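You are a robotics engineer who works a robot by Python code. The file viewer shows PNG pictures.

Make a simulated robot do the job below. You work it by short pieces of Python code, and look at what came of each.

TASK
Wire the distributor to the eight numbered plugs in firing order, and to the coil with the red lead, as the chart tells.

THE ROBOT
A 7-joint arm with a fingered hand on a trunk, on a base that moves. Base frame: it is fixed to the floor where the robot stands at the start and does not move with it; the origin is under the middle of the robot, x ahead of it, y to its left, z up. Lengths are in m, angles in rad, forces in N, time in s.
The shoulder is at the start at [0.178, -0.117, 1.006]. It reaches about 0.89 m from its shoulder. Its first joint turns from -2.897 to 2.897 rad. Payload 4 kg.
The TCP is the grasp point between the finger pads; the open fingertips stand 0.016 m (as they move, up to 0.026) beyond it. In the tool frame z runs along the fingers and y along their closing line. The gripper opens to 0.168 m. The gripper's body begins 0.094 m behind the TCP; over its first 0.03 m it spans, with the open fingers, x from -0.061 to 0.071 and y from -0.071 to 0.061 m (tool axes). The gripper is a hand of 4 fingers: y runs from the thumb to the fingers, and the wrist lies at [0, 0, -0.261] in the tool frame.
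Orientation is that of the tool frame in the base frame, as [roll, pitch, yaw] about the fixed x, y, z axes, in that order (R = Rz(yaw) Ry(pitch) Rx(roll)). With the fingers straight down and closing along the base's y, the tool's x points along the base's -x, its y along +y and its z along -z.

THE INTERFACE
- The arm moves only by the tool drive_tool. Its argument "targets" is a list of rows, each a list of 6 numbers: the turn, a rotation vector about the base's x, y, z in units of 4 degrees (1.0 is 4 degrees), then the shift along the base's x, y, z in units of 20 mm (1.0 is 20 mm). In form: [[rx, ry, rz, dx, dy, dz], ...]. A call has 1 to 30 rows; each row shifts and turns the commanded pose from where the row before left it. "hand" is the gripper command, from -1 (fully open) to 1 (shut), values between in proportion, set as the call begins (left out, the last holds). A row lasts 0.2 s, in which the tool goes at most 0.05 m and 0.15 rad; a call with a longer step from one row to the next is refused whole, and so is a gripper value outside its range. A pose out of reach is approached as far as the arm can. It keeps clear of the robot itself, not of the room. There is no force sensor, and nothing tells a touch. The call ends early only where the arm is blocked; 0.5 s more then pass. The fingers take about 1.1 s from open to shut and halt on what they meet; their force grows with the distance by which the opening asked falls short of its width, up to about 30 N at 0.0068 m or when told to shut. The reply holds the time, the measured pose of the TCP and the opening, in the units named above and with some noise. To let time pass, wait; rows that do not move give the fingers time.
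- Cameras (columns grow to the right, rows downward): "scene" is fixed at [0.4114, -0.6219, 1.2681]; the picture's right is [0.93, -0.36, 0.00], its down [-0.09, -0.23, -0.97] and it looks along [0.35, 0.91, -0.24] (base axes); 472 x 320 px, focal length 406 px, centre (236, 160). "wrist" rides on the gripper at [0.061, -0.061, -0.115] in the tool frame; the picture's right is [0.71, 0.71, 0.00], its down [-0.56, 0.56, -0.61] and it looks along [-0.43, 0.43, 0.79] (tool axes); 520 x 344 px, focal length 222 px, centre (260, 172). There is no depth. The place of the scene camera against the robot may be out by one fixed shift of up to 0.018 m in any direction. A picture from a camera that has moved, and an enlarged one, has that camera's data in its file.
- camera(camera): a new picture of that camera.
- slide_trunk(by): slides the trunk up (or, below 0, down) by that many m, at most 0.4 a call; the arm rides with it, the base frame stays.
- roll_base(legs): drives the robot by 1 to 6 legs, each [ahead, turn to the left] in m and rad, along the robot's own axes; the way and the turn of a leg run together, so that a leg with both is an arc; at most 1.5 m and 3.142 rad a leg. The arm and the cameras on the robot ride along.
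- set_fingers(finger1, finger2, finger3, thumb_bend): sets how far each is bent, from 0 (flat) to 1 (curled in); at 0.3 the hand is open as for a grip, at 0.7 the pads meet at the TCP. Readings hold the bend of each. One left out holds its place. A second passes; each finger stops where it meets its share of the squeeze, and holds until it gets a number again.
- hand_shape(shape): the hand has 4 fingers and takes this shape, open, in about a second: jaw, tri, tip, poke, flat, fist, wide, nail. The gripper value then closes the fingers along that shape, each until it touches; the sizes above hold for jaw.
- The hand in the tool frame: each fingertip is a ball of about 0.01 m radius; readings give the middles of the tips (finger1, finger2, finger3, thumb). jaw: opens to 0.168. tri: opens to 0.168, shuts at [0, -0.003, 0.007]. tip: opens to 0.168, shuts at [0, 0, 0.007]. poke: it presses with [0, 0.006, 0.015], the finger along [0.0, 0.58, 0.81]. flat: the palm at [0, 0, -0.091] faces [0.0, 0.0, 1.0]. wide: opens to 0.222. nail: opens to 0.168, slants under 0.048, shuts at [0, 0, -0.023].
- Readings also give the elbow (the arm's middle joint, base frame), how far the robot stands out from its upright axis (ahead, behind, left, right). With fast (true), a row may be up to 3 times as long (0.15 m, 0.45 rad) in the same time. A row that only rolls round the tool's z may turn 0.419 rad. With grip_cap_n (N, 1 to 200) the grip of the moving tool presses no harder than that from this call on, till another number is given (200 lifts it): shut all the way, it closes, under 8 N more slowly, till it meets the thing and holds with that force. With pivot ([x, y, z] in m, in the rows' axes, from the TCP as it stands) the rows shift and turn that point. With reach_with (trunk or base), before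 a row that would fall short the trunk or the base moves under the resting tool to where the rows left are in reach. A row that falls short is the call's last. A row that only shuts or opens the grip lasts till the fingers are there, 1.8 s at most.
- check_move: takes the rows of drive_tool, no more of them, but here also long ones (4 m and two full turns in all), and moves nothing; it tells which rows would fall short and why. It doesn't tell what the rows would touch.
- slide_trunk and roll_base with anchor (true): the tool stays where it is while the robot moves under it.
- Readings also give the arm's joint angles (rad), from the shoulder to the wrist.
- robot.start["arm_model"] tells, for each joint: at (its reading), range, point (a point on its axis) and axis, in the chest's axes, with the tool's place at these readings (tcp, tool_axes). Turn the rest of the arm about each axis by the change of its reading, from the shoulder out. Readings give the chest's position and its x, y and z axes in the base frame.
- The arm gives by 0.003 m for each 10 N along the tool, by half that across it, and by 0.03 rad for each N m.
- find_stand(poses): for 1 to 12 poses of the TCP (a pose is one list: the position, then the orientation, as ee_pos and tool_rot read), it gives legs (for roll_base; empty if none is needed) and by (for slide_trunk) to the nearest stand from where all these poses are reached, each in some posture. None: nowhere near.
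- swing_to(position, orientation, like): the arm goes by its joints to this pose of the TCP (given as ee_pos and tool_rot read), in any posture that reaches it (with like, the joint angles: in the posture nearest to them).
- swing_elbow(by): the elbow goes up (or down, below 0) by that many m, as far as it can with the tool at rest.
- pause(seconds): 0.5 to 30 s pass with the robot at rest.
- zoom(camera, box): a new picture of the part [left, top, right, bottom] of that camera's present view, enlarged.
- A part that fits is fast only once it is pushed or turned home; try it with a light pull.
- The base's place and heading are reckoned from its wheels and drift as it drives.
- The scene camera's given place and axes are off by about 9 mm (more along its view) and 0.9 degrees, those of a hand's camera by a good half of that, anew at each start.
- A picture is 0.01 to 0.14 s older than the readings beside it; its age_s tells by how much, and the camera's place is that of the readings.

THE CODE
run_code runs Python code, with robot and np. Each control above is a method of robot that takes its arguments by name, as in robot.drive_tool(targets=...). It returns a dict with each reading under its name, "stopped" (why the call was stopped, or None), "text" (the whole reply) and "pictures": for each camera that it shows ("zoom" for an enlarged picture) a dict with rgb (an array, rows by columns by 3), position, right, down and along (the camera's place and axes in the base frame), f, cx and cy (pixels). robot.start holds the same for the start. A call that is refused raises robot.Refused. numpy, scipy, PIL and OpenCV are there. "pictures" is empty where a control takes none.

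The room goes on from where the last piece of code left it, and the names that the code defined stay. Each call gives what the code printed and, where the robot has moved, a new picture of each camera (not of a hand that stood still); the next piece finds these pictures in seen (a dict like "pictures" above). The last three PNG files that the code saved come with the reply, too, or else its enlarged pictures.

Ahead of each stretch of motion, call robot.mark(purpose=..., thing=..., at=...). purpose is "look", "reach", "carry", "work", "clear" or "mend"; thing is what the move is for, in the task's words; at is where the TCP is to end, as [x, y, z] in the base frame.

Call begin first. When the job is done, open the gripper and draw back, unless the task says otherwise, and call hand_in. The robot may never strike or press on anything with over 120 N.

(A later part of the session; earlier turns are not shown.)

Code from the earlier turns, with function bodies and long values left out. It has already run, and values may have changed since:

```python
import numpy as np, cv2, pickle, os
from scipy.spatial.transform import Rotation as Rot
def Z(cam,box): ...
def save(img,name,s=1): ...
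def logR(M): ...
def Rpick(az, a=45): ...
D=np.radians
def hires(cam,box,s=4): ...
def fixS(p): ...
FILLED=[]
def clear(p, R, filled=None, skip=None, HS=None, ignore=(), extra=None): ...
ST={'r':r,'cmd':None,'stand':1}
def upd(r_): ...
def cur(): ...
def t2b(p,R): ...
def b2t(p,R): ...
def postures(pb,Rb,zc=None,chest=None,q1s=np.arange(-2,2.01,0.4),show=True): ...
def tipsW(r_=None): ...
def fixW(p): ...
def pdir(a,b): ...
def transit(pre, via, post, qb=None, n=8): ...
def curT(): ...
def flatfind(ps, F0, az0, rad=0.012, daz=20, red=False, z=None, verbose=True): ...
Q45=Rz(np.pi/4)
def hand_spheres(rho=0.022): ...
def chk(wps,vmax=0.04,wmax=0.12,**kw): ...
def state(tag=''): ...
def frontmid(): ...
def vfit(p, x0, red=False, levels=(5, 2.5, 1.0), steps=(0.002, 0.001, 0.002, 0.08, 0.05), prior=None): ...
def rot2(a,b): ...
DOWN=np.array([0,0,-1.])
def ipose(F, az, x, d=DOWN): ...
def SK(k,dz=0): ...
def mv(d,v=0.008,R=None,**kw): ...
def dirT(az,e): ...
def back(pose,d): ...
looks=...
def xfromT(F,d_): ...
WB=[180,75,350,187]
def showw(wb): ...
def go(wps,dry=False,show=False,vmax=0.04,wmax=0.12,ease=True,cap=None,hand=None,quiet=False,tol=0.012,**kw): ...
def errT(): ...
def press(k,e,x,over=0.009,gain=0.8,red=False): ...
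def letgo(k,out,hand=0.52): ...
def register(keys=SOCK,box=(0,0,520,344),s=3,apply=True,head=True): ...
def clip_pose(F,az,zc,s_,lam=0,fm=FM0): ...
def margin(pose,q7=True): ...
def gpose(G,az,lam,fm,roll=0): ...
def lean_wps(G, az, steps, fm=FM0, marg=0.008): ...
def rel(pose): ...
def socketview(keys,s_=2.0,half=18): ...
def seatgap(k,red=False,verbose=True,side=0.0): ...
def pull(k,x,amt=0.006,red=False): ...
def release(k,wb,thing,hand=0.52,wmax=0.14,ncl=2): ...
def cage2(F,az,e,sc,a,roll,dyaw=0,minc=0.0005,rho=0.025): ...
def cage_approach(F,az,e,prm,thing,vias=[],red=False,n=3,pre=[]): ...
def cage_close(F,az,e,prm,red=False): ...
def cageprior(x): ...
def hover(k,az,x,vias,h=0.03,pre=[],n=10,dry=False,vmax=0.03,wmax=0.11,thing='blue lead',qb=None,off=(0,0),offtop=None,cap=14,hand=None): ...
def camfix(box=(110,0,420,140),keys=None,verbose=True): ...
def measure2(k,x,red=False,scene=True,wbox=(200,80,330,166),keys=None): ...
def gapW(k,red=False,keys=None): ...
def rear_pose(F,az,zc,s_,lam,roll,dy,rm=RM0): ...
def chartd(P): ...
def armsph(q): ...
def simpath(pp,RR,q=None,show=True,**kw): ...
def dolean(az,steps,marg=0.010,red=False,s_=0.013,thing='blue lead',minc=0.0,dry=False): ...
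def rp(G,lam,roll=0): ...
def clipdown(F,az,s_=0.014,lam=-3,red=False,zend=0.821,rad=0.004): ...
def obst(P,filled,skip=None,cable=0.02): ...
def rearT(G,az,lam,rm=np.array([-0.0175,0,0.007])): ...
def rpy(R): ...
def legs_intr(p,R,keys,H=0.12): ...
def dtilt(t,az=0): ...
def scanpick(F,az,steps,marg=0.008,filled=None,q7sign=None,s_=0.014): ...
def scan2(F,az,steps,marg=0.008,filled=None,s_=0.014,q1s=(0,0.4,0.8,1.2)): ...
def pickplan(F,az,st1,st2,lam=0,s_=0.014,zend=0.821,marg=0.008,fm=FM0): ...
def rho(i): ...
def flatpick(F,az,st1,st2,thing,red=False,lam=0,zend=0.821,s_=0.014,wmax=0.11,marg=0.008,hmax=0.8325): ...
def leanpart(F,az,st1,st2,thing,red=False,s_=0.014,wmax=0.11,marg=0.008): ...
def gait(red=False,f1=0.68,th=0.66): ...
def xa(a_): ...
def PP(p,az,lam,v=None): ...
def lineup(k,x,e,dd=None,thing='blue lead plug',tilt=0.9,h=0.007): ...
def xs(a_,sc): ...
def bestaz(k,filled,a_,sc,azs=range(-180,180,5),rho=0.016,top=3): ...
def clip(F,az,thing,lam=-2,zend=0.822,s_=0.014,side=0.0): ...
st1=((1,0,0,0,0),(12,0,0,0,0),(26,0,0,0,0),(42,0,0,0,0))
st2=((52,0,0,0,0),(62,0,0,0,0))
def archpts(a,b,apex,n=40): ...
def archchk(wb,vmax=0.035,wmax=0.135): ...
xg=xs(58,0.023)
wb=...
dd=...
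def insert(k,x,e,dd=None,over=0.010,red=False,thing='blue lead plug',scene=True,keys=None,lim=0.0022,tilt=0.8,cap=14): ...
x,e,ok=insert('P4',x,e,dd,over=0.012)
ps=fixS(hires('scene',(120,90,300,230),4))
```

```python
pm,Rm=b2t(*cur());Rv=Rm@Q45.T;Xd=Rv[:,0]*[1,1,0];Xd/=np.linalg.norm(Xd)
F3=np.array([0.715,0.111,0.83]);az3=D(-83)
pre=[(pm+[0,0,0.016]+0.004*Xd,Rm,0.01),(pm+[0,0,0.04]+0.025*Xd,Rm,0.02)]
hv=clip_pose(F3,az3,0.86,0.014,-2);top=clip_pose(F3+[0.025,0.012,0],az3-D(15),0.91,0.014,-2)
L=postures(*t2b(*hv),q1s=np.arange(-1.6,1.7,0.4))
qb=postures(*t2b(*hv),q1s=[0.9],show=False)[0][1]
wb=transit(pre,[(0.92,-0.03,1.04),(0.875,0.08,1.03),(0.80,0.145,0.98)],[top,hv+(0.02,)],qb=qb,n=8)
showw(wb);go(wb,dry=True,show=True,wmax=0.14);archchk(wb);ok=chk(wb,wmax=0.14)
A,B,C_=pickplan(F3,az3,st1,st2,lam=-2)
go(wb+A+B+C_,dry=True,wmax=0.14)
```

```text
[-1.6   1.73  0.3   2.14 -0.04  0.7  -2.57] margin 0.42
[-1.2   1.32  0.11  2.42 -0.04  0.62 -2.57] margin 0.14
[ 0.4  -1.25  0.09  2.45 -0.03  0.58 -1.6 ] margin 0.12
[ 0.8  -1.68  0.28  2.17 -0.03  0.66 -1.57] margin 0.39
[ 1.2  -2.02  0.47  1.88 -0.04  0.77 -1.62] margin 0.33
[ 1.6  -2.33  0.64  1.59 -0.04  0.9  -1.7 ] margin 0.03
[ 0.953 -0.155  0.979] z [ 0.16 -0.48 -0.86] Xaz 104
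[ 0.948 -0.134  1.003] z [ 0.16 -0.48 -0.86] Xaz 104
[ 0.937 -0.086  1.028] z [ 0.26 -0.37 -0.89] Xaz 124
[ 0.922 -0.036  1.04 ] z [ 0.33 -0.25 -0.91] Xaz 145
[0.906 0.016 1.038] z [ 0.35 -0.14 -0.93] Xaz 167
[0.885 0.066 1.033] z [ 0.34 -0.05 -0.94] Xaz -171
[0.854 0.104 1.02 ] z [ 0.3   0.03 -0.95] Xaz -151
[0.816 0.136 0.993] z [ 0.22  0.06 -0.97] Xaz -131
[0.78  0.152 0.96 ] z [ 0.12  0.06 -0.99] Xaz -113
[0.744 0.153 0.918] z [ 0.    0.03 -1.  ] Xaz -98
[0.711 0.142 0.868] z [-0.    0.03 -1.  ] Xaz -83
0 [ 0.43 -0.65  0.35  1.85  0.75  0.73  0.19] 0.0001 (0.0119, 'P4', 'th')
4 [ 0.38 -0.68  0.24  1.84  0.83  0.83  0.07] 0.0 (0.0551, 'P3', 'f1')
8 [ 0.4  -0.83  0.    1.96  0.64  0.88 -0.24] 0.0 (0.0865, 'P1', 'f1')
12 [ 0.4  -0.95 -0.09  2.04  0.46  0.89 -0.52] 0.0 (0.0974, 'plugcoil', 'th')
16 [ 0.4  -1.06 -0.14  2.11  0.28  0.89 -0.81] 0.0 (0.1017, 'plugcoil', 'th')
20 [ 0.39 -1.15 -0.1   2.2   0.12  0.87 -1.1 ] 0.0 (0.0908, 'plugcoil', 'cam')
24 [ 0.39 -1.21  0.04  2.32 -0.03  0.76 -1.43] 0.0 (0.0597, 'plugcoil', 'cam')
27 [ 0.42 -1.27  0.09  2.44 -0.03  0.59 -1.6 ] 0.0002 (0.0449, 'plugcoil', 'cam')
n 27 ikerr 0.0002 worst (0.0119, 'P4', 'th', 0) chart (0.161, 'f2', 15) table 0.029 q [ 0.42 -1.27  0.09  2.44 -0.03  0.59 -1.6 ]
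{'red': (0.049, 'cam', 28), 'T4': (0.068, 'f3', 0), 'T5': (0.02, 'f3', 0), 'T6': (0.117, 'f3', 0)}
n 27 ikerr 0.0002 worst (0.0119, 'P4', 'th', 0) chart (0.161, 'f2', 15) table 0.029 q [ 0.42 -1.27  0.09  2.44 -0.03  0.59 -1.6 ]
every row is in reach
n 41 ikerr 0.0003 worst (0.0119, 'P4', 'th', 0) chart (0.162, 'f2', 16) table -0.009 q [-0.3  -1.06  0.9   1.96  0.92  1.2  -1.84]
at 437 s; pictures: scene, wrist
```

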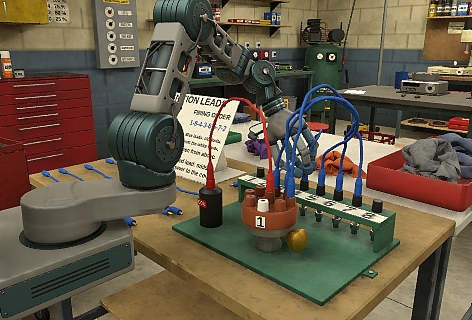

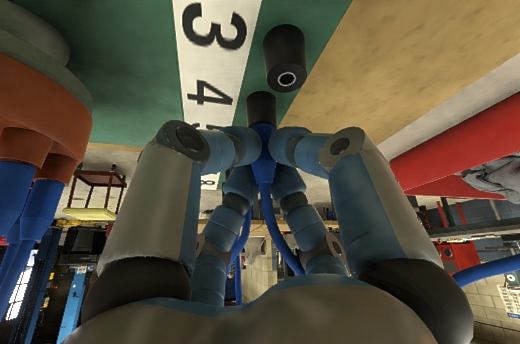

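```python
robot.mark(purpose='clear',thing='plug seated in plug 4',at=[float(v) for v in wb[1][0]])
upd(robot.drive_tool(targets=[[0,0,0,0,0,0]],hand=0.58));FILLED.append('P4')
go(wb[:3],wmax=0.14)
robot.mark(purpose='reach',thing='blue lead for tower 3',at=[float(v) for v in wb[-1][0]])
go(wb[3:],wmax=0.14,hand=0.695,cap=14);state()
pw,ps=looks(F3-0.012*dirT(az3,0),wz=160);F3,az3,im,sc_=flatfind([pw],F3,az3,rad=0.008,daz=12);save(im,'a.png',1.5)
F4,az4,im,sc_=flatfind([pw],np.array([0.738,0.089,0.83]),D(-92),rad=0.006,daz=12)
save(hires('scene',(190,70,370,230),4)['rgb'],'c.png',1.3)
for k in ('P4','P5','P6','P7','T4','T6'): seatgap(k)
```

```text
t 440.7 at [ 0.9369 -0.0861  1.0265] err [ 0.3 -0.6 -1.2] q [ 0.38 -0.74  0.1   1.92  0.73  0.85 -0.07]
t 445.6 at [0.7115 0.1414 0.8674] err [ 0.2 -0.2 -0.2] q [ 0.48 -1.35  0.13  2.4  -0.03  0.59 -1.59]
 t 445.6 err [ 0.2 -0.2 -0.2] gap 0.0256 rho/z f1,th,f2,f3: 21.1/5.9 21.9/6.6 21.9/5.9 21.8/5.9 h [0.861  0.8603 0.8621 0.862 ]
plug at 0.7142 0.1058 az -84.4 score 0.46
plug at 0.7365 0.0864 az -92.0 score 0.37
P4 gap mm 0.2 level 1.00
P5 gap mm -0.0 level 1.00
P6 gap mm -0.2 level 1.00
P7 gap mm 0.3 level 1.00
T4 gap mm 0.5 level 0.90
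T6 gap mm -0.1 level 1.00
at 446 s; pictures: scene, wrist, a.png, c.png
```

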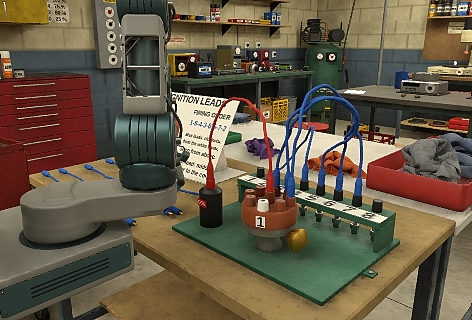

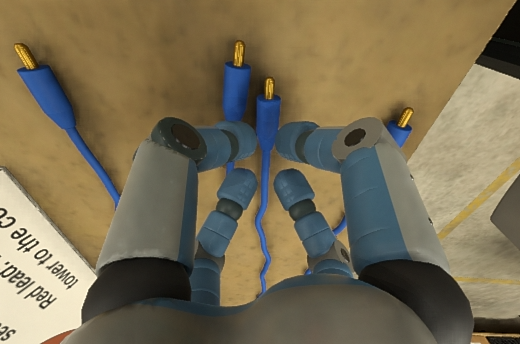

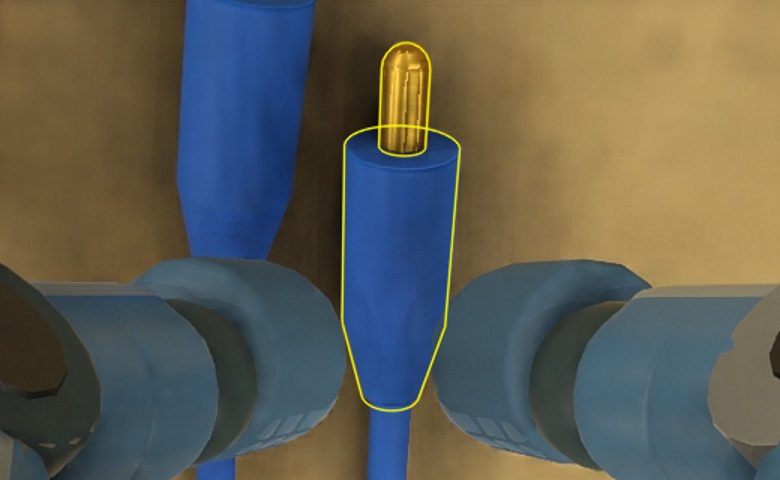

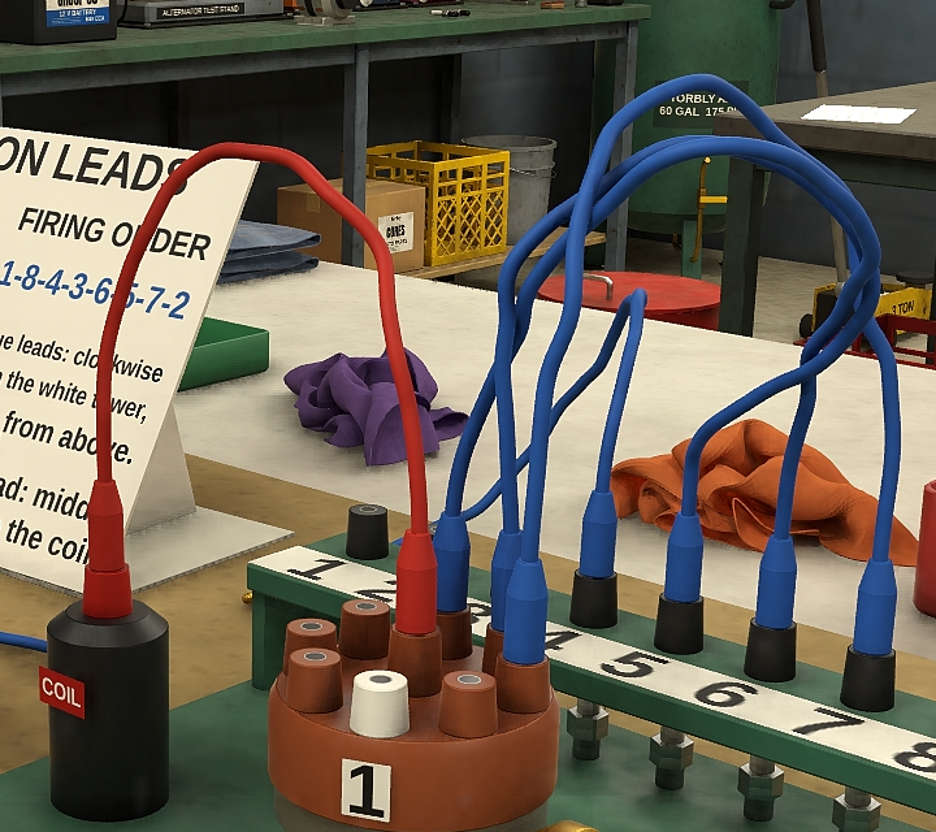

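```python
A,B,C_=pickplan(F3,az3,st1,st2,lam=-2,zend=0.8235,fm=frontmid())
go(A+B+C_,dry=True,wmax=0.11);ok=chk(A+B+C_,wmax=0.11)
x=None
if ok and ST['chart']>0.015:
    if clip(F3,az3,'blue lead for tower 3',side=-0.002,zend=0.8235):
        w=fixW(Z('wrist',WB));save(w['rgb'],'b.png',1.5)
        x=leanpart(F3,az3,st1,st2,'blue lead for tower 3')
```

```text
n 17 ikerr 0.0003 worst (0.0276, 'coilb', 'cam', 5) chart (0.177, 'f3', 17) table -0.008 q [-0.25 -1.09  0.91  1.94  0.93  1.22 -1.83]
n 17 ikerr 0.0003 worst (0.0276, 'coilb', 'cam', 5) chart (0.177, 'f3', 17) table -0.008 q [-0.25 -1.09  0.91  1.94  0.93  1.22 -1.83]
every row is in reach
t 447.5 at [0.7125 0.1345 0.8362] err [4.  0.  5.7] q [ 0.57 -1.45  0.26  2.38 -0.01  0.47 -1.56]
down t 447.5 err [4.  0.  5.7] gap 0.029 rho/z f1,th,f2,f3: 19.4/4.9 21.5/5.3 16.8/3.4 19.5/5.3 h [0.8307 0.8306 0.833  0.8315]
t 450.1 at [0.7073 0.1343 0.855 ] err [-1.3 -0.  -1.3] q [ 0.05 -1.34  0.61  2.08  0.55  1.09 -1.57]
lean t 450.1 err [-1.3 -0.  -1.3] gap 0.0256 rho/z f1,th,f2,f3: 22.7/7.6 22.5/6.0 18.1/4.5 19.5/5.3 h [0.8599 0.8612 0.843  0.8419]
plug colour between the tips 1.00
catch t 451.0 err [-1.3 -0.4 -1.5] gap 0.0122 rho/z f1,th,f2,f3: 18.3/4.5 21.2/4.9 15.0/6.3 14.9/7.6 h [0.8602 0.8613 0.8428 0.8427]
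t 452.4 at [0.7073 0.1316 0.8602] err [-1.5  0.2 -0.7] q [-0.21 -1.15  0.91  1.94  0.9   1.23 -1.8 ]
lean2 t 452.4 err [-1.5  0.2 -0.7] gap 0.0122 rho/z f1,th,f2,f3: 18.3/4.5 21.2/4.9 15.8/7.2 15.5/7.6 h [0.8696 0.8711 0.8473 0.8469]
F [-0.0099 -0.0033  0.0651] a 24.7 b -0.1 | s4 up64.7 r66.7 | s2 up65.1 r66.2 | s25 up52.3 r54.4 | s25 up51.8 r52.4 score 0.10
at 452 s; pictures: scene, wrist, b.png, a.png
```

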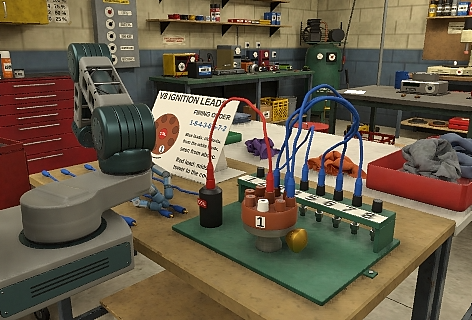

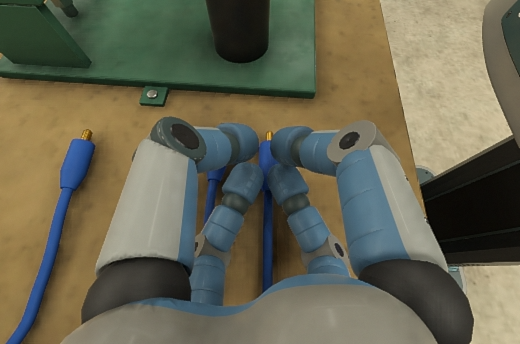

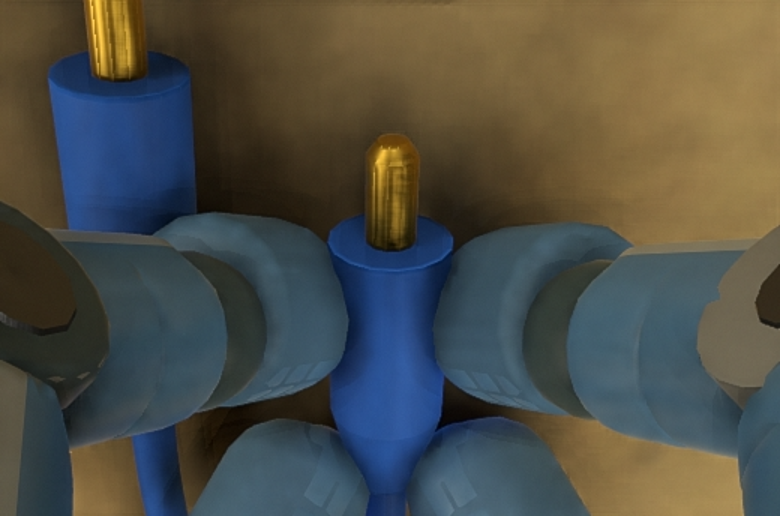

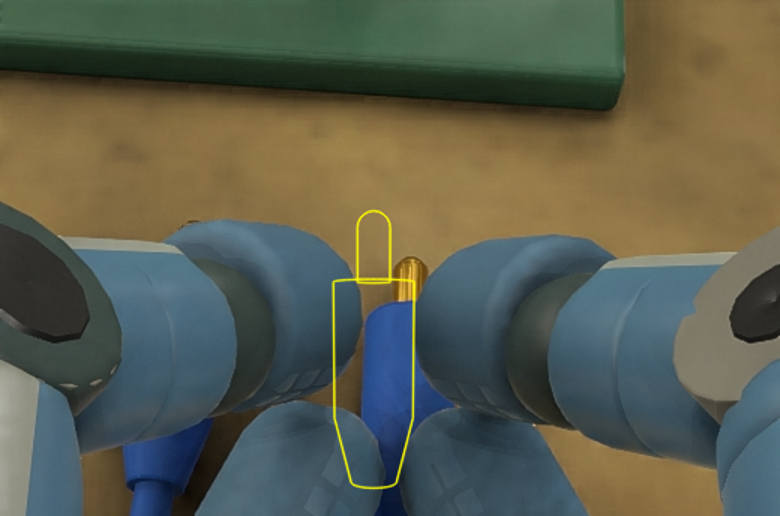

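```python
pw,ps=looks(F3-0.012*dirT(az3,0),wz=130);F3,az3,im,sc_=flatfind([pw,ps],F3,az3,rad=0.012,daz=12);save(im,'b.png',1.2)
p_,R_=curT()
hv=clip_pose(F3,az3,0.858,0.014,-2)
wb=[t2b(p_+[0,0,0.006],Rpick(az3,45)@Q45),t2b(hv[0]+[0,0,0.002],Rpick(az3,20)@Q45),t2b(*hv)]
go(wb,dry=True,wmax=0.14)
if chk(wb,wmax=0.14):
    robot.mark(purpose='mend',thing='blue lead for tower 3 (slipped, pick it again)',at=[float(v) for v in wb[-1][0]])
    go(wb,wmax=0.14,hand=0.695,cap=14);state()
    pw,ps=looks(F3-0.012*dirT(az3,0),wz=160);F3,az3,im,sc_=flatfind([pw],F3,az3,rad=0.008,daz=12);save(im,'a.png',1.5)
    F4,az4,im,sc_=flatfind([pw],F4,az4,rad=0.012,daz=12)
```

```text
plug at 0.7065 0.0900 az -87.3 score 0.27
n 10 ikerr 0.0 worst (0.0318, 'plugcoil', 'cam', 10) chart (0.179, 'f3', 0) table 0.009 q [ 0.59 -1.44  0.13  2.41 -0.03  0.57 -1.53]
n 10 ikerr 0.0 worst (0.0318, 'plugcoil', 'cam', 10) chart (0.179, 'f3', 0) table 0.009 q [ 0.59 -1.44  0.13  2.41 -0.03  0.57 -1.53]
every row is in reach
t 454.9 at [0.7043 0.1208 0.8652] err [-0.7  0.1 -0.4] q [ 0.57 -1.42  0.12  2.42 -0.03  0.58 -1.53]
 t 454.9 err [-0.7  0.1 -0.4] gap 0.0263 rho/z f1,th,f2,f3: 21.8/6.2 22.7/6.8 23.7/6.8 21.7/7.4 h [0.8584 0.8578 0.859  0.8584]
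plug at 0.7083 0.0917 az -86.4 score 0.46
plug at 0.7510 0.0876 az -87.9 score 0.33
at 455 s; pictures: scene, wrist, b.png, a.png
```

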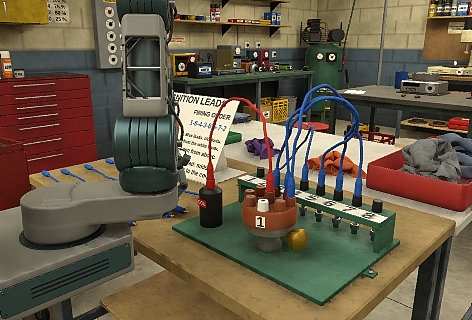

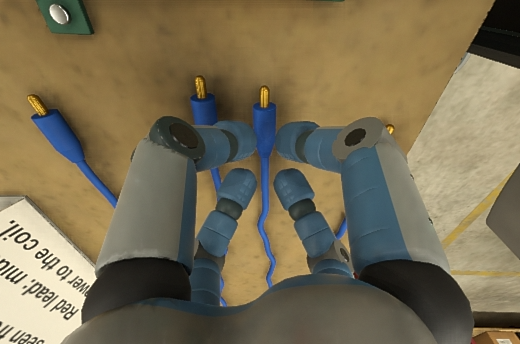

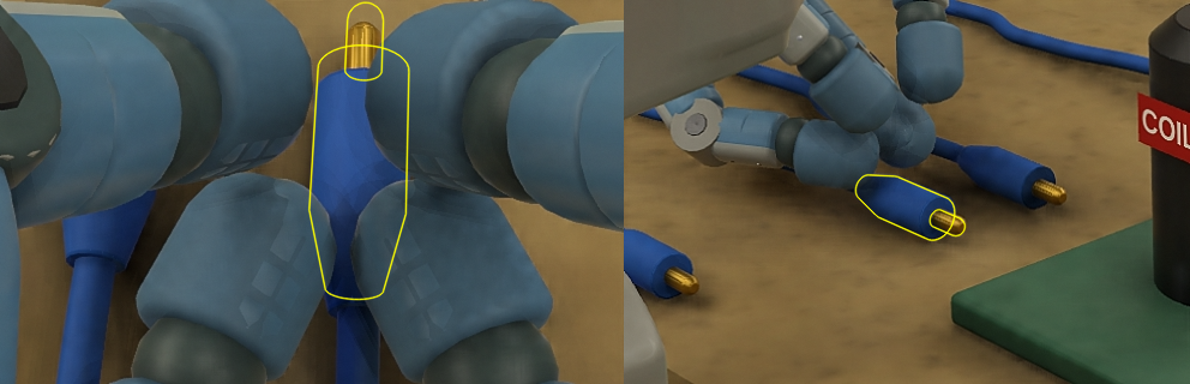

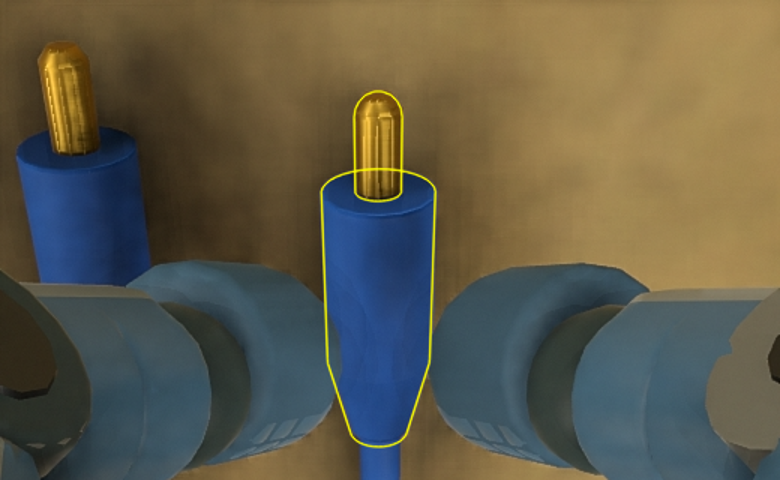

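```python
def clip(F,az,thing,lam=-2,zend=0.8275,s_=0.014,side=0.0,ztcp=0.8393):
    fm=frontmid();off=cur()[0]-ST['cmd'][0];off[2]=np.clip(off[2],-0.001,0.001);Fs=np.array(F)+side*np.array([-np.sin(az),np.cos(az),0])
    A=[t2b(*clip_pose(Fs,az,z,s_,lam,fm)) for z in (0.846,zend)];A=[(A[0][0]-off,A[0][1],0.012),(A[1][0]-off,A[1][1],0.006)]
    robot.mark(purpose='reach',thing=thing,at=[float(v) for v in A[-1][0]]);go(A,tol=0.02);state('down')
    for i in range(2):
        z=cur()[0][2]
        if z<=ztcp: break
        mv([0,0,-min(0.004,max(0.002,2.2*(z-0.8385)))],v=0.006,tol=0.02);state('more')
    return max(tipsW()[[0,3],2])<0.833
x=None
if clip(F3,az3,'blue lead for tower 3'):
    w=fixW(Z('wrist',WB));save(w['rgb'],'b.png',1.5)
    if min(rho(1),rho(2))>20: x=leanpart(F3,az3,st1,st2,'blue lead for tower 3')
```

```text
t 456.5 at [0.7037 0.1208 0.8377] err [-3.2 -0.3  2.8] q [ 0.61 -1.46  0.23  2.4  -0.03  0.49 -1.54]
down t 456.5 err [-3.2 -0.3  2.8] gap 0.0263 rho/z f1,th,f2,f3: 22.2/8.2 22.7/6.8 23.7/6.8 21.7/7.4 h [0.8291 0.8304 0.8314 0.8307]
t 458.8 at [0.7065 0.1219 0.8543] err [-0.3 -0.4 -2. ] q [ 0.09 -1.35  0.59  2.09  0.54  1.1  -1.55]
lean t 458.8 err [-0.3 -0.4 -2. ] gap 0.0255 rho/z f1,th,f2,f3: 22.2/8.2 21.5/7.8 23.7/6.8 21.7/7.4 h [0.8586 0.8585 0.8381 0.8386]
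plug colour between the tips 1.00
catch t 460.2 err [-0.2 -0.1 -2.1] gap 0.0155 rho/z f1,th,f2,f3: 21.4/5.9 22.6/6.0 15.9/6.5 16.3/6.8 h [0.8597 0.8604 0.8421 0.8411]
t 461.7 at [0.7057 0.1197 0.8598] err [-1.3  0.2 -1.1] q [-0.18 -1.16  0.89  1.96  0.88  1.24 -1.78]
lean2 t 461.7 err [-1.3  0.2 -1.1] gap 0.0143 rho/z f1,th,f2,f3: 21.5/6.6 21.1/6.6 15.6/5.8 18.8/7.1 h [0.8706 0.8699 0.847  0.8449]
F [ 0.02   -0.0018  0.027 ] a 52.3 b -0.4 | s19 up9.1 r18.7 | s19 up8.5 r15.7 | s36 up-11.9 r17.0 | s36 up-14.0 r18.4 score 0.33
at 462 s; pictures: scene, wrist, b.png, a.png
```

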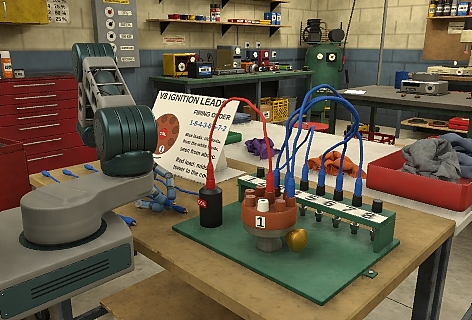

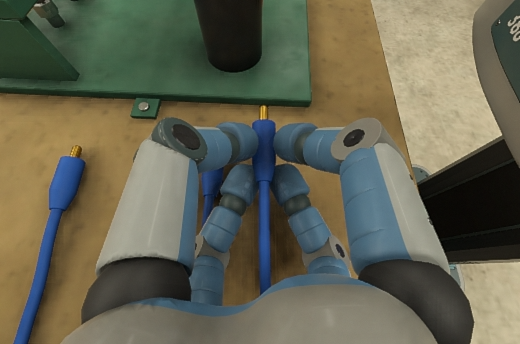

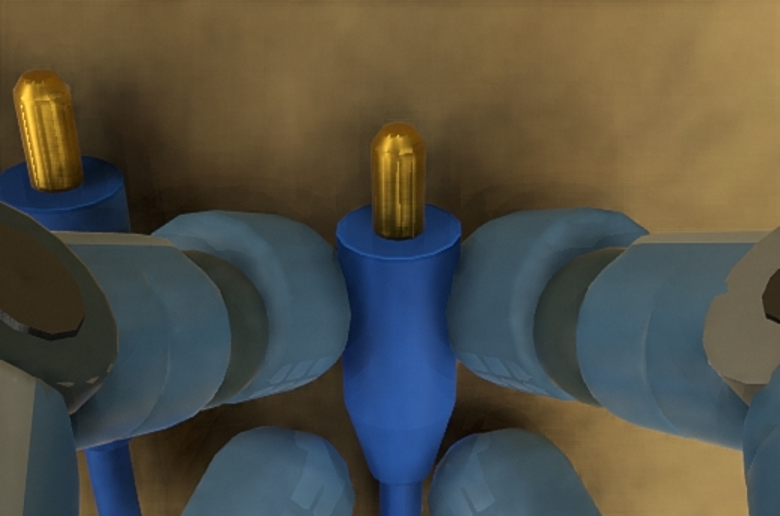

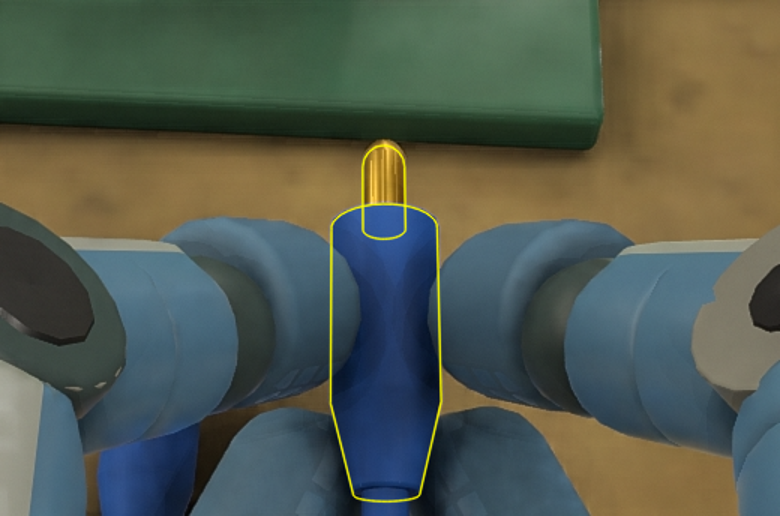

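```python
upd(robot.drive_tool(targets=[[0,0,0,0,0,0]],hand=1,grip_cap_n=7));state()
w=fixW(Z('wrist',WB));x,im=vfit(w,x,prior=cageprior,levels=(3,1.2));save(im,'a.png',1.5)
for a_ in (x[3],x[3]+D(6)):
    xg=x.copy();xg[3]=a_
    print([(az_i,clear(*ipose(SK('T3'),az_i,xg),HS=hand_spheres(0.016),ignore=('T3',))[:2]) for az_i in range(-70,-5,5)])
for az_i in (-55,-25): print(az_i);postures(*t2b(*ipose(SK('T3'),az_i,xg)),q1s=np.arange(-1.6,2.3,0.4))
```

```text
t 462.8 err [-1.2  0.1 -1.3] gap 0.0164 rho/z f1,th,f2,f3: 14.6/7.8 20.1/6.0 15.7/7.3 16.8/6.5 h [0.8648 0.8689 0.8463 0.8459]
F [ 0.0173 -0.0036  0.0292] a 57.8 b -3.2 | s23 up5.3 r14.0 | s21 up9.5 r15.4 | s35 up-12.4 r17.8 | s34 up-12.6 r16.2 score 0.27
[(-70, (0.0018, 'plugT4')), (-65, (0.0035, 'plugT4')), (-60, (0.0048, 'plugT4')), (-55, (0.0046, 'plugC')), (-50, (0.003, 'plugC')), (-45, (0.0018, 'plugC')), (-40, (0.0013, 'plugC')), (-35, (0.0014, 'plugC')), (-30, (0.0023, 'plugC')), (-25, (0.0033, 'plugT4')), (-20, (0.0019, 'plugT4')), (-15, (0.0007, 'plugT4')), (-10, (-0.0004, 'plugT4'))]
[(-70, (-0.0026, 'plugT4')), (-65, (-0.0008, 'plugT4')), (-60, (-0.0005, 'plugC')), (-55, (-0.0017, 'plugC')), (-50, (-0.0019, 'plugC')), (-45, (-0.0013, 'plugC')), (-40, (0.0002, 'plugC')), (-35, (0.0016, 'plugT4')), (-30, (0.0005, 'plugT4')), (-25, (-0.0011, 'plugT4')), (-20, (-0.0025, 'plugT4')), (-15, (-0.0036, 'plugT4')), (-10, (-0.0044, 'plugT4'))]
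-55
[-1.6   2.27  0.35  1.66  0.1   0.67 -0.56] margin 0.09
[-1.2   1.97  0.16  1.93  0.04  0.59 -0.61] margin 0.38
[-0.8   1.63 -0.07  2.2   0.01  0.55 -0.64] margin 0.36
[-0.4   1.18 -0.33  2.44  0.04  0.57 -0.61] margin 0.13
[ 0.8  -1.2  -0.39  2.51  0.62  0.76  0.1 ] margin 0.05
[ 1.2  -1.64 -0.13  2.29  0.62  0.75  0.16] margin 0.28
[ 1.6  -1.99  0.11  2.02  0.61  0.75  0.1 ] margin 0.37
[ 2.   -2.28  0.32  1.73  0.61  0.79 -0.02] margin 0.07
-25
[-1.2   2.22  0.22  1.85 -0.37  0.67 -1.06] margin 0.14
[-0.8   1.93  0.01  2.12 -0.4   0.64 -1.15] margin 0.43
[-0.4   1.58 -0.23  2.37 -0.43  0.64 -1.19] margin 0.19
[ 1.2  -1.39 -0.33  2.45  0.27  0.6  -0.34] margin 0.12
[ 1.6  -1.78 -0.07  2.21  0.26  0.58 -0.34] margin 0.36
[ 2.   -2.1   0.15  1.95  0.23  0.61 -0.4 ] margin 0.26
at 463 s; pictures: scene, wrist, a.png
```

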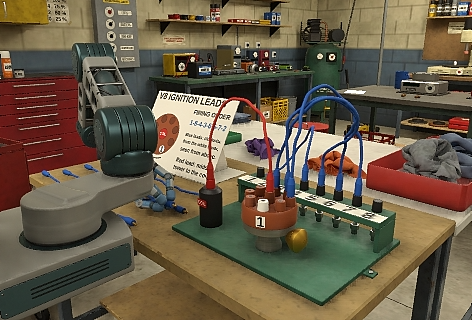

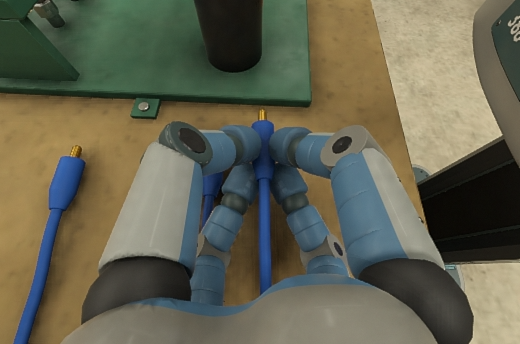

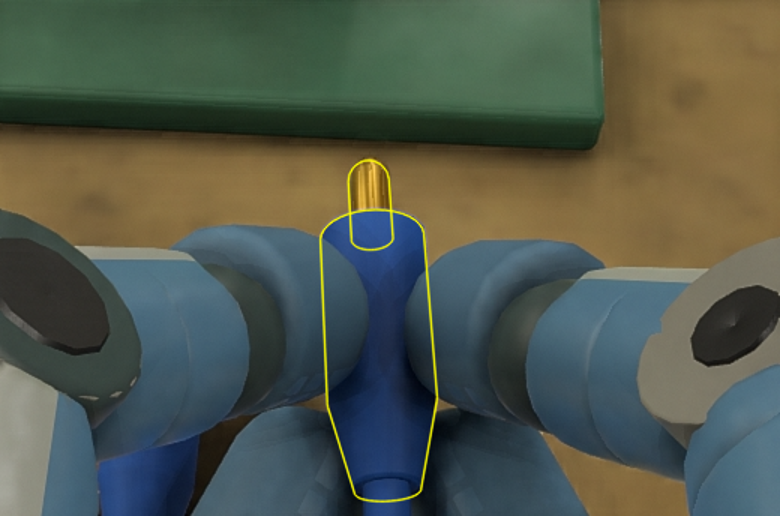

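```python
def hs_now(dr=0.0):
    ft=np.array(ST['r']['fingertips']);rs=dict(f1=np.hypot(*ft[0,:2]),f2=np.hypot(*ft[1,:2]),f3=np.hypot(*ft[2,:2]),th=np.hypot(*ft[3,:2]))
    C_,r_,tag=hand_spheres(0.016);C_=C_.copy()
    for k,v in rs.items(): C2,_,t2=hand_spheres(v+dr);C_[tag==k]=C2[t2==k]
    return C_,r_,tag
xg=np.array([0.0155,-0.0036,0.031,D(61),D(-3)])
print([(az_i,clear(*ipose(SK('T3'),az_i,xg),HS=hs_now(),ignore=('T3',))[:2]) for az_i in range(-70,-15,5)])
p_,R_=curT();az_i=-58
tgt=ipose(SK('T3',0.028),az_i,xg);top=ipose(SK('T3',0.045)+[-0.02,0.025,0],az_i+5,xg)
qb=postures(*t2b(*tgt),q1s=[1.4],show=False)[0][1]
wb=transit([(p_+[-0.003,-0.003,0.035],Rpick(az3,56)@Q45,0.02)],[(0.68,0.06,0.98),(0.672,-0.025,1.035),(0.705,-0.095,1.045)],[top+(0.025,),tgt+(0.012,)],qb=qb,n=10)
showw(wb);go(wb,dry=True,show=True,wmax=0.135,vmax=0.035);archchk(wb);ok=chk(wb,wmax=0.135,vmax=0.035)
```

```text
[(-70, (0.002, 'plugT4')), (-65, (0.0037, 'plugT4')), (-60, (0.0048, 'plugC')), (-55, (0.0029, 'plugC')), (-50, (0.0015, 'plugC')), (-45, (0.0007, 'plugC')), (-40, (0.0006, 'plugC')), (-35, (0.0013, 'plugC')), (-30, (0.0026, 'plugC')), (-25, (0.0029, 'plugT4')), (-20, (0.0015, 'plugT4'))]
[0.704 0.117 0.896] z [ 0.05 -0.83 -0.56] Xaz -86
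[0.697 0.1   0.928] z [ 0.07 -0.78 -0.62] Xaz -104
[0.688 0.08  0.956] z [ 0.06 -0.7  -0.71] Xaz -117
[0.68  0.059 0.981] z [ 0.04 -0.58 -0.81] Xaz -129
[0.673 0.032 1.004] z [ 0.03 -0.45 -0.89] Xaz -142
[0.671 0.001 1.025] z [ 0.05 -0.33 -0.94] Xaz -157
[ 0.673 -0.029  1.036] z [ 0.1  -0.26 -0.96] Xaz -172
[ 0.684 -0.063  1.042] z [ 0.16 -0.24 -0.96] Xaz 172
[ 0.704 -0.093  1.045] z [ 0.23 -0.26 -0.94] Xaz 155
[ 0.727 -0.118  1.044] z [ 0.29 -0.3  -0.91] Xaz 140
[ 0.757 -0.139  1.039] z [ 0.33 -0.36 -0.87] Xaz 125
[ 0.777 -0.164  1.022] z [ 0.3  -0.39 -0.87] Xaz 120
0 [-0.18 -1.16  0.89  1.96  0.88  1.24 -1.77] 0.0 (0.0717, 'board', 'f1')
4 [-0.02 -1.36  0.46  2.17  0.86  1.29 -1.58] 0.0 (0.0827, 'coilb', 'th')
8 [ 0.22 -1.56  0.    2.31  0.83  1.36 -1.17] 0.0 (0.0718, 'plugcoil', 'th')
12 [ 0.41 -1.69 -0.37  2.39  0.93  1.4  -0.89] 0.0 (0.0433, 'plugcoil', 'f3')
16 [ 0.55 -1.83 -0.58  2.44  1.18  1.36 -0.66] 0.0 (0.0416, 'plugcoil', 'f2')
20 [ 0.6  -1.72 -0.67  2.5   1.28  1.21 -0.39] 0.0 (0.0523, 'plugcoil', 'f1')
24 [ 0.56 -1.26 -0.61  2.54  0.99  0.95 -0.03] 0.0 (0.028, 'plugC', 'f3')
27 [ 0.63 -1.12 -0.49  2.52  0.82  0.86  0.04] 0.0001 (0.0066, 'plugC', 'f3')
n 27 ikerr 0.0001 worst (0.0066, 'plugC', 'f3', 27) chart (0.18, 'f3', 0) table 0.009 q [ 0.63 -1.12 -0.49  2.52  0.82  0.86  0.04]
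{'red': (-0.018, 'palm', 23), 'T4': (0.008, 'f2', 27), 'T5': (0.034, 'f3', 27), 'T6': (0.045, 'f3', 27)}
n 27 ikerr 0.0001 worst (0.0066, 'plugC', 'f3', 27) chart (0.18, 'f3', 0) table 0.009 q [ 0.63 -1.12 -0.49  2.52  0.82  0.86  0.04]
every row is in reach
at 463 s; pictures: scene, wrist
```

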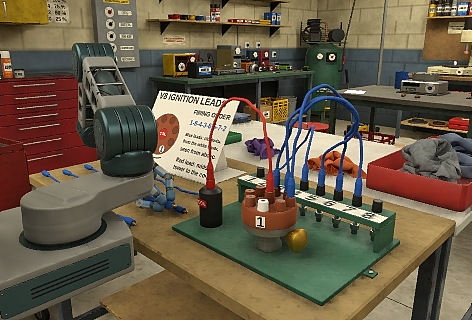

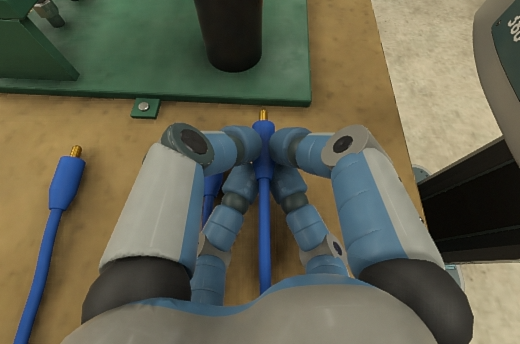

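```python
robot.mark(purpose='carry',thing='blue lead to tower 3',at=[float(v) for v in wb[-1][0]])
if go(wb,wmax=0.135,vmax=0.035,cap=9):
    state();w=fixW(Z('wrist',WB));x,im=vfit(w,xg,prior=cageprior,levels=(3,1.2))
    x,e,dd=measure2('T3',x)
```

```text
t 469.0 at [ 0.7772 -0.165   1.0224] err [ 0.3 -1.2  0.1] q [ 0.98 -1.55 -0.26  2.35  0.81  0.83  0.14]
 t 469.0 err [ 0.3 -1.2  0.1] gap 0.013 rho/z f1,th,f2,f3: 16.5/5.8 17.8/6.9 13.8/7.0 14.8/7.1 h [1.0122 1.0097 1.0212 1.0208]
F [ 0.0159 -0.0022  0.0317] a 58.7 b -1.5 | s25 up9.8 r16.5 | s23 up10.1 r14.9 | s34 up-8.6 r14.5 | s35 up-9.7 r13.4 score 0.21
rings ['T1', 'T2', 'T3'] shift [-0.1 -0.7  1.8] rot [-0.0006  0.0006  0.0005] rms mm 0.02
F [ 0.0159 -0.002   0.0316] a 60.0 b -0.6 | s25 up9.2 r16.4 | s23 up9.6 r14.4 | s34 up-9.4 r15.2 | s34 up-10.5 r13.7 score 0.22
ball-socket [ 1.6 -1.9 16.4] d [ 0.022  0.029 -0.999]
at 469 s; pictures: scene, wrist, a.png
```

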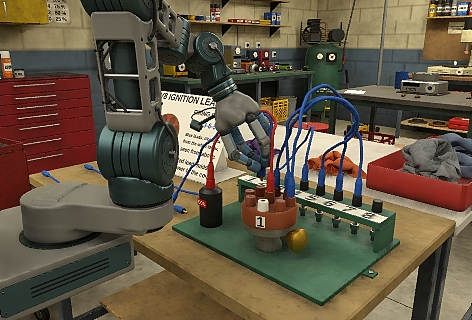

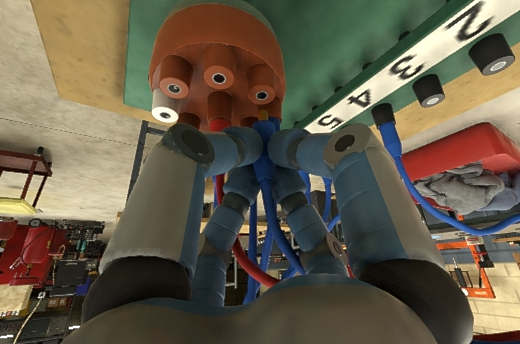

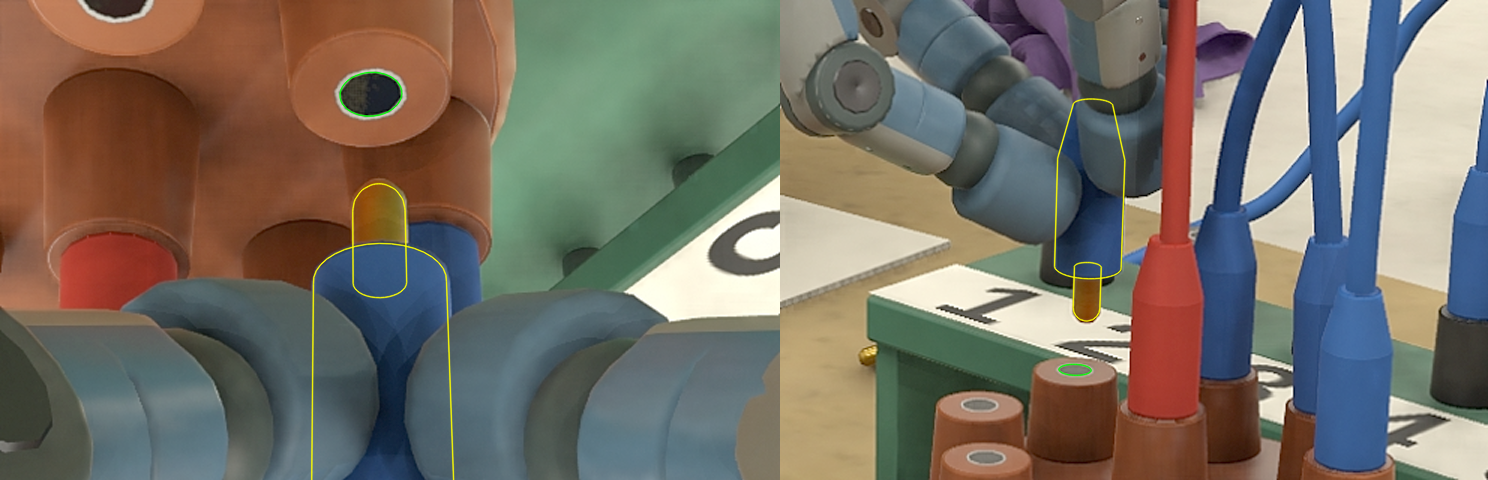

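```python
x,e,ok=insert('T3',x,e,dd,over=0.010,cap=12)
```

```text
t 469.7 at [ 0.7757 -0.1616  1.0108] err [ 0.3  0.2 -2.1] q [ 0.98 -1.55 -0.25  2.38  0.78  0.81  0.18]
rings ['T1', 'T2', 'T3'] shift [ 0.1 -1.4  1.3] rot [-0.0008  0.0006  0.0009] rms mm 0.02
F [ 0.0156 -0.0023  0.032 ] a 61.2 b -3.8 | s26 up8.1 r14.0 | s23 up9.5 r15.2 | s35 up-10.3 r13.8 | s34 up-11.1 r15.3 score 0.23
ball-socket [ 0.5 -0.7  6.7] d [-0.014 -0.017 -1.   ]
t 471.3 at [ 0.7752 -0.1611  0.9929] err [0.3 0.2 7.4] q [ 0.98 -1.54 -0.22  2.43  0.73  0.74  0.26]
 t 471.3 err [0.3 0.2 7.4] gap 0.0129 rho/z f1,th,f2,f3: 14.9/4.7 16.6/6.4 13.7/6.5 15.4/7.9 h [0.9843 0.981  0.9927 0.991 ]
face-socket if no slip [ 0.8  1.  -4.1]
T3 gap mm -0.1 level 0.98
few rings ['T2']
T3 gap (hand camera) mm -3.0 level 1.00 untied
at 471 s; pictures: scene, wrist, a.png, b.png
```

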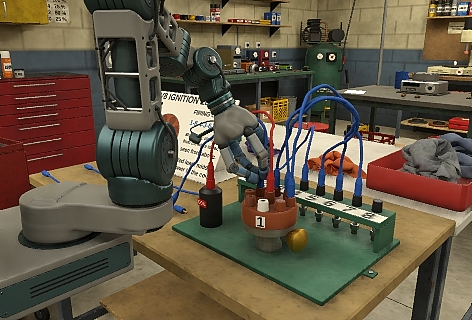

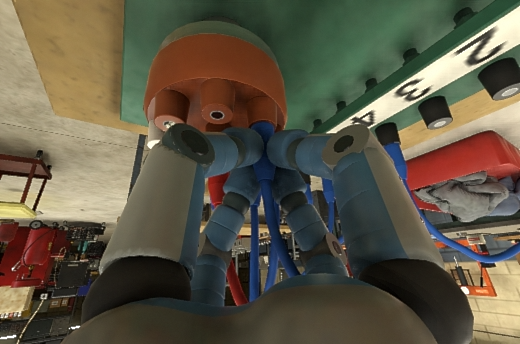

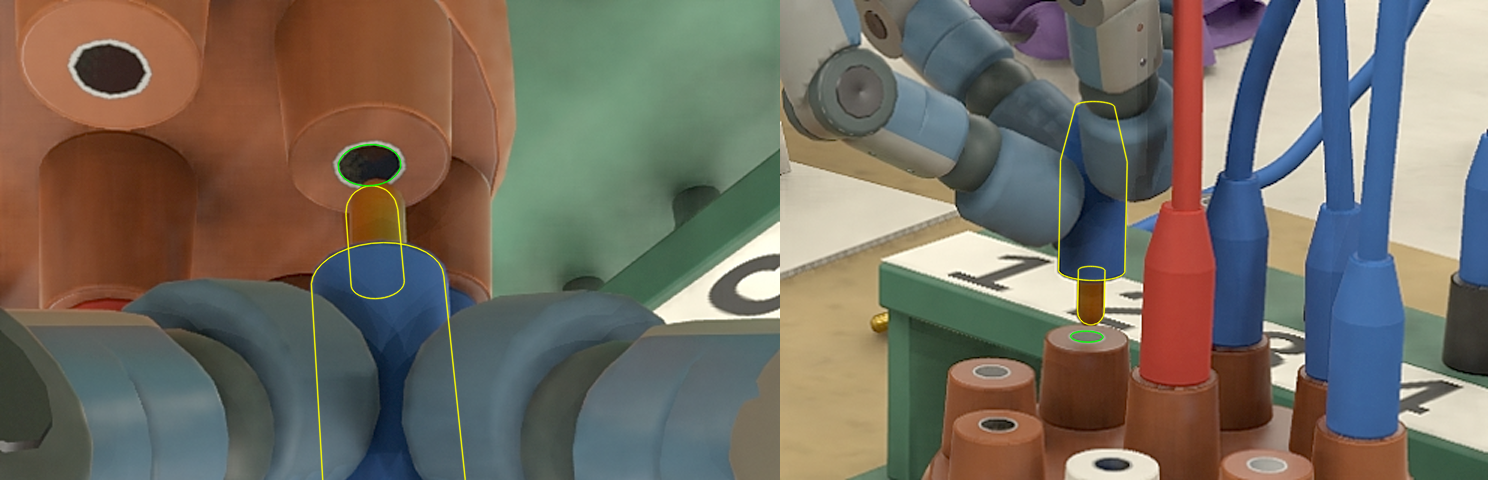

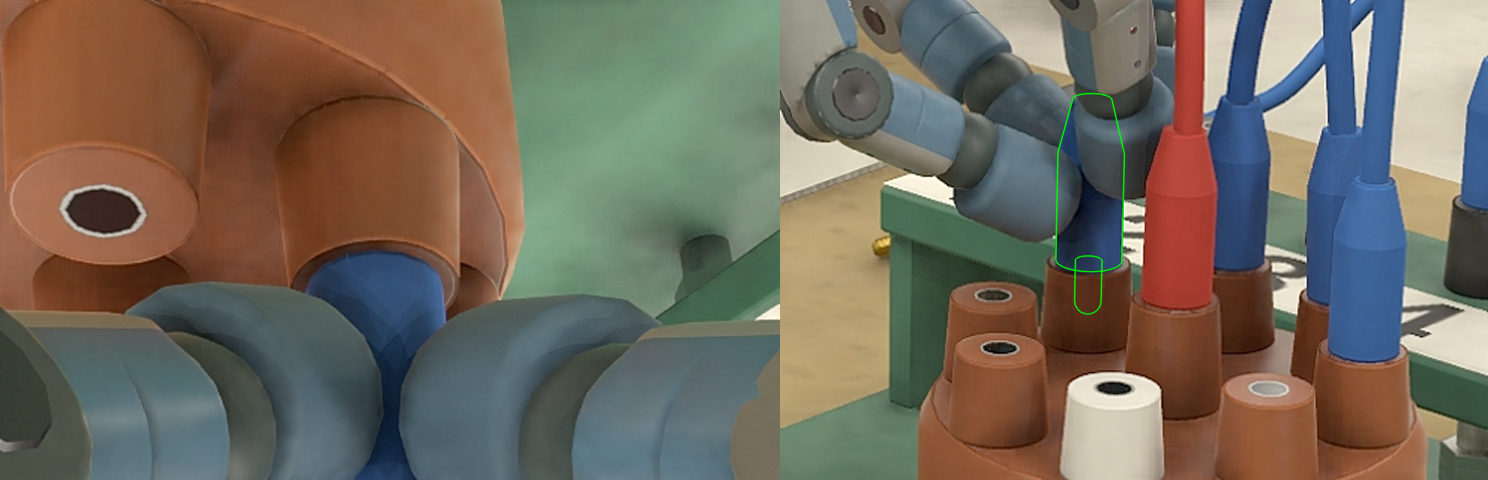

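```python
im=pull('T3',x);seatgap('T3')
ps=fixS(hires('scene',(140,90,300,230),4));save(ps['rgb'],'b.png',1.5)
pw=fixW(hires('wrist',(0,0,520,344),2));save(pw['rgb'],'c.png',1)
```

```text
t 472.4 at [ 0.7751 -0.1622  0.9946] err [ 0.1 -1.  -4.3] q [ 0.98 -1.53 -0.23  2.42  0.73  0.76  0.24]
 t 472.4 err [ 0.1 -1.  -4.3] gap 0.0126 rho/z f1,th,f2,f3: 15.4/6.2 16.4/7.1 13.3/7.0 13.5/6.3 h [0.9846 0.9821 0.9935 0.9932]
face-socket if no slip [ 0.8  2.1 -1. ]
T3 gap mm -0.0 level 0.94
at 472 s; pictures: scene, wrist, b.png, c.png
```

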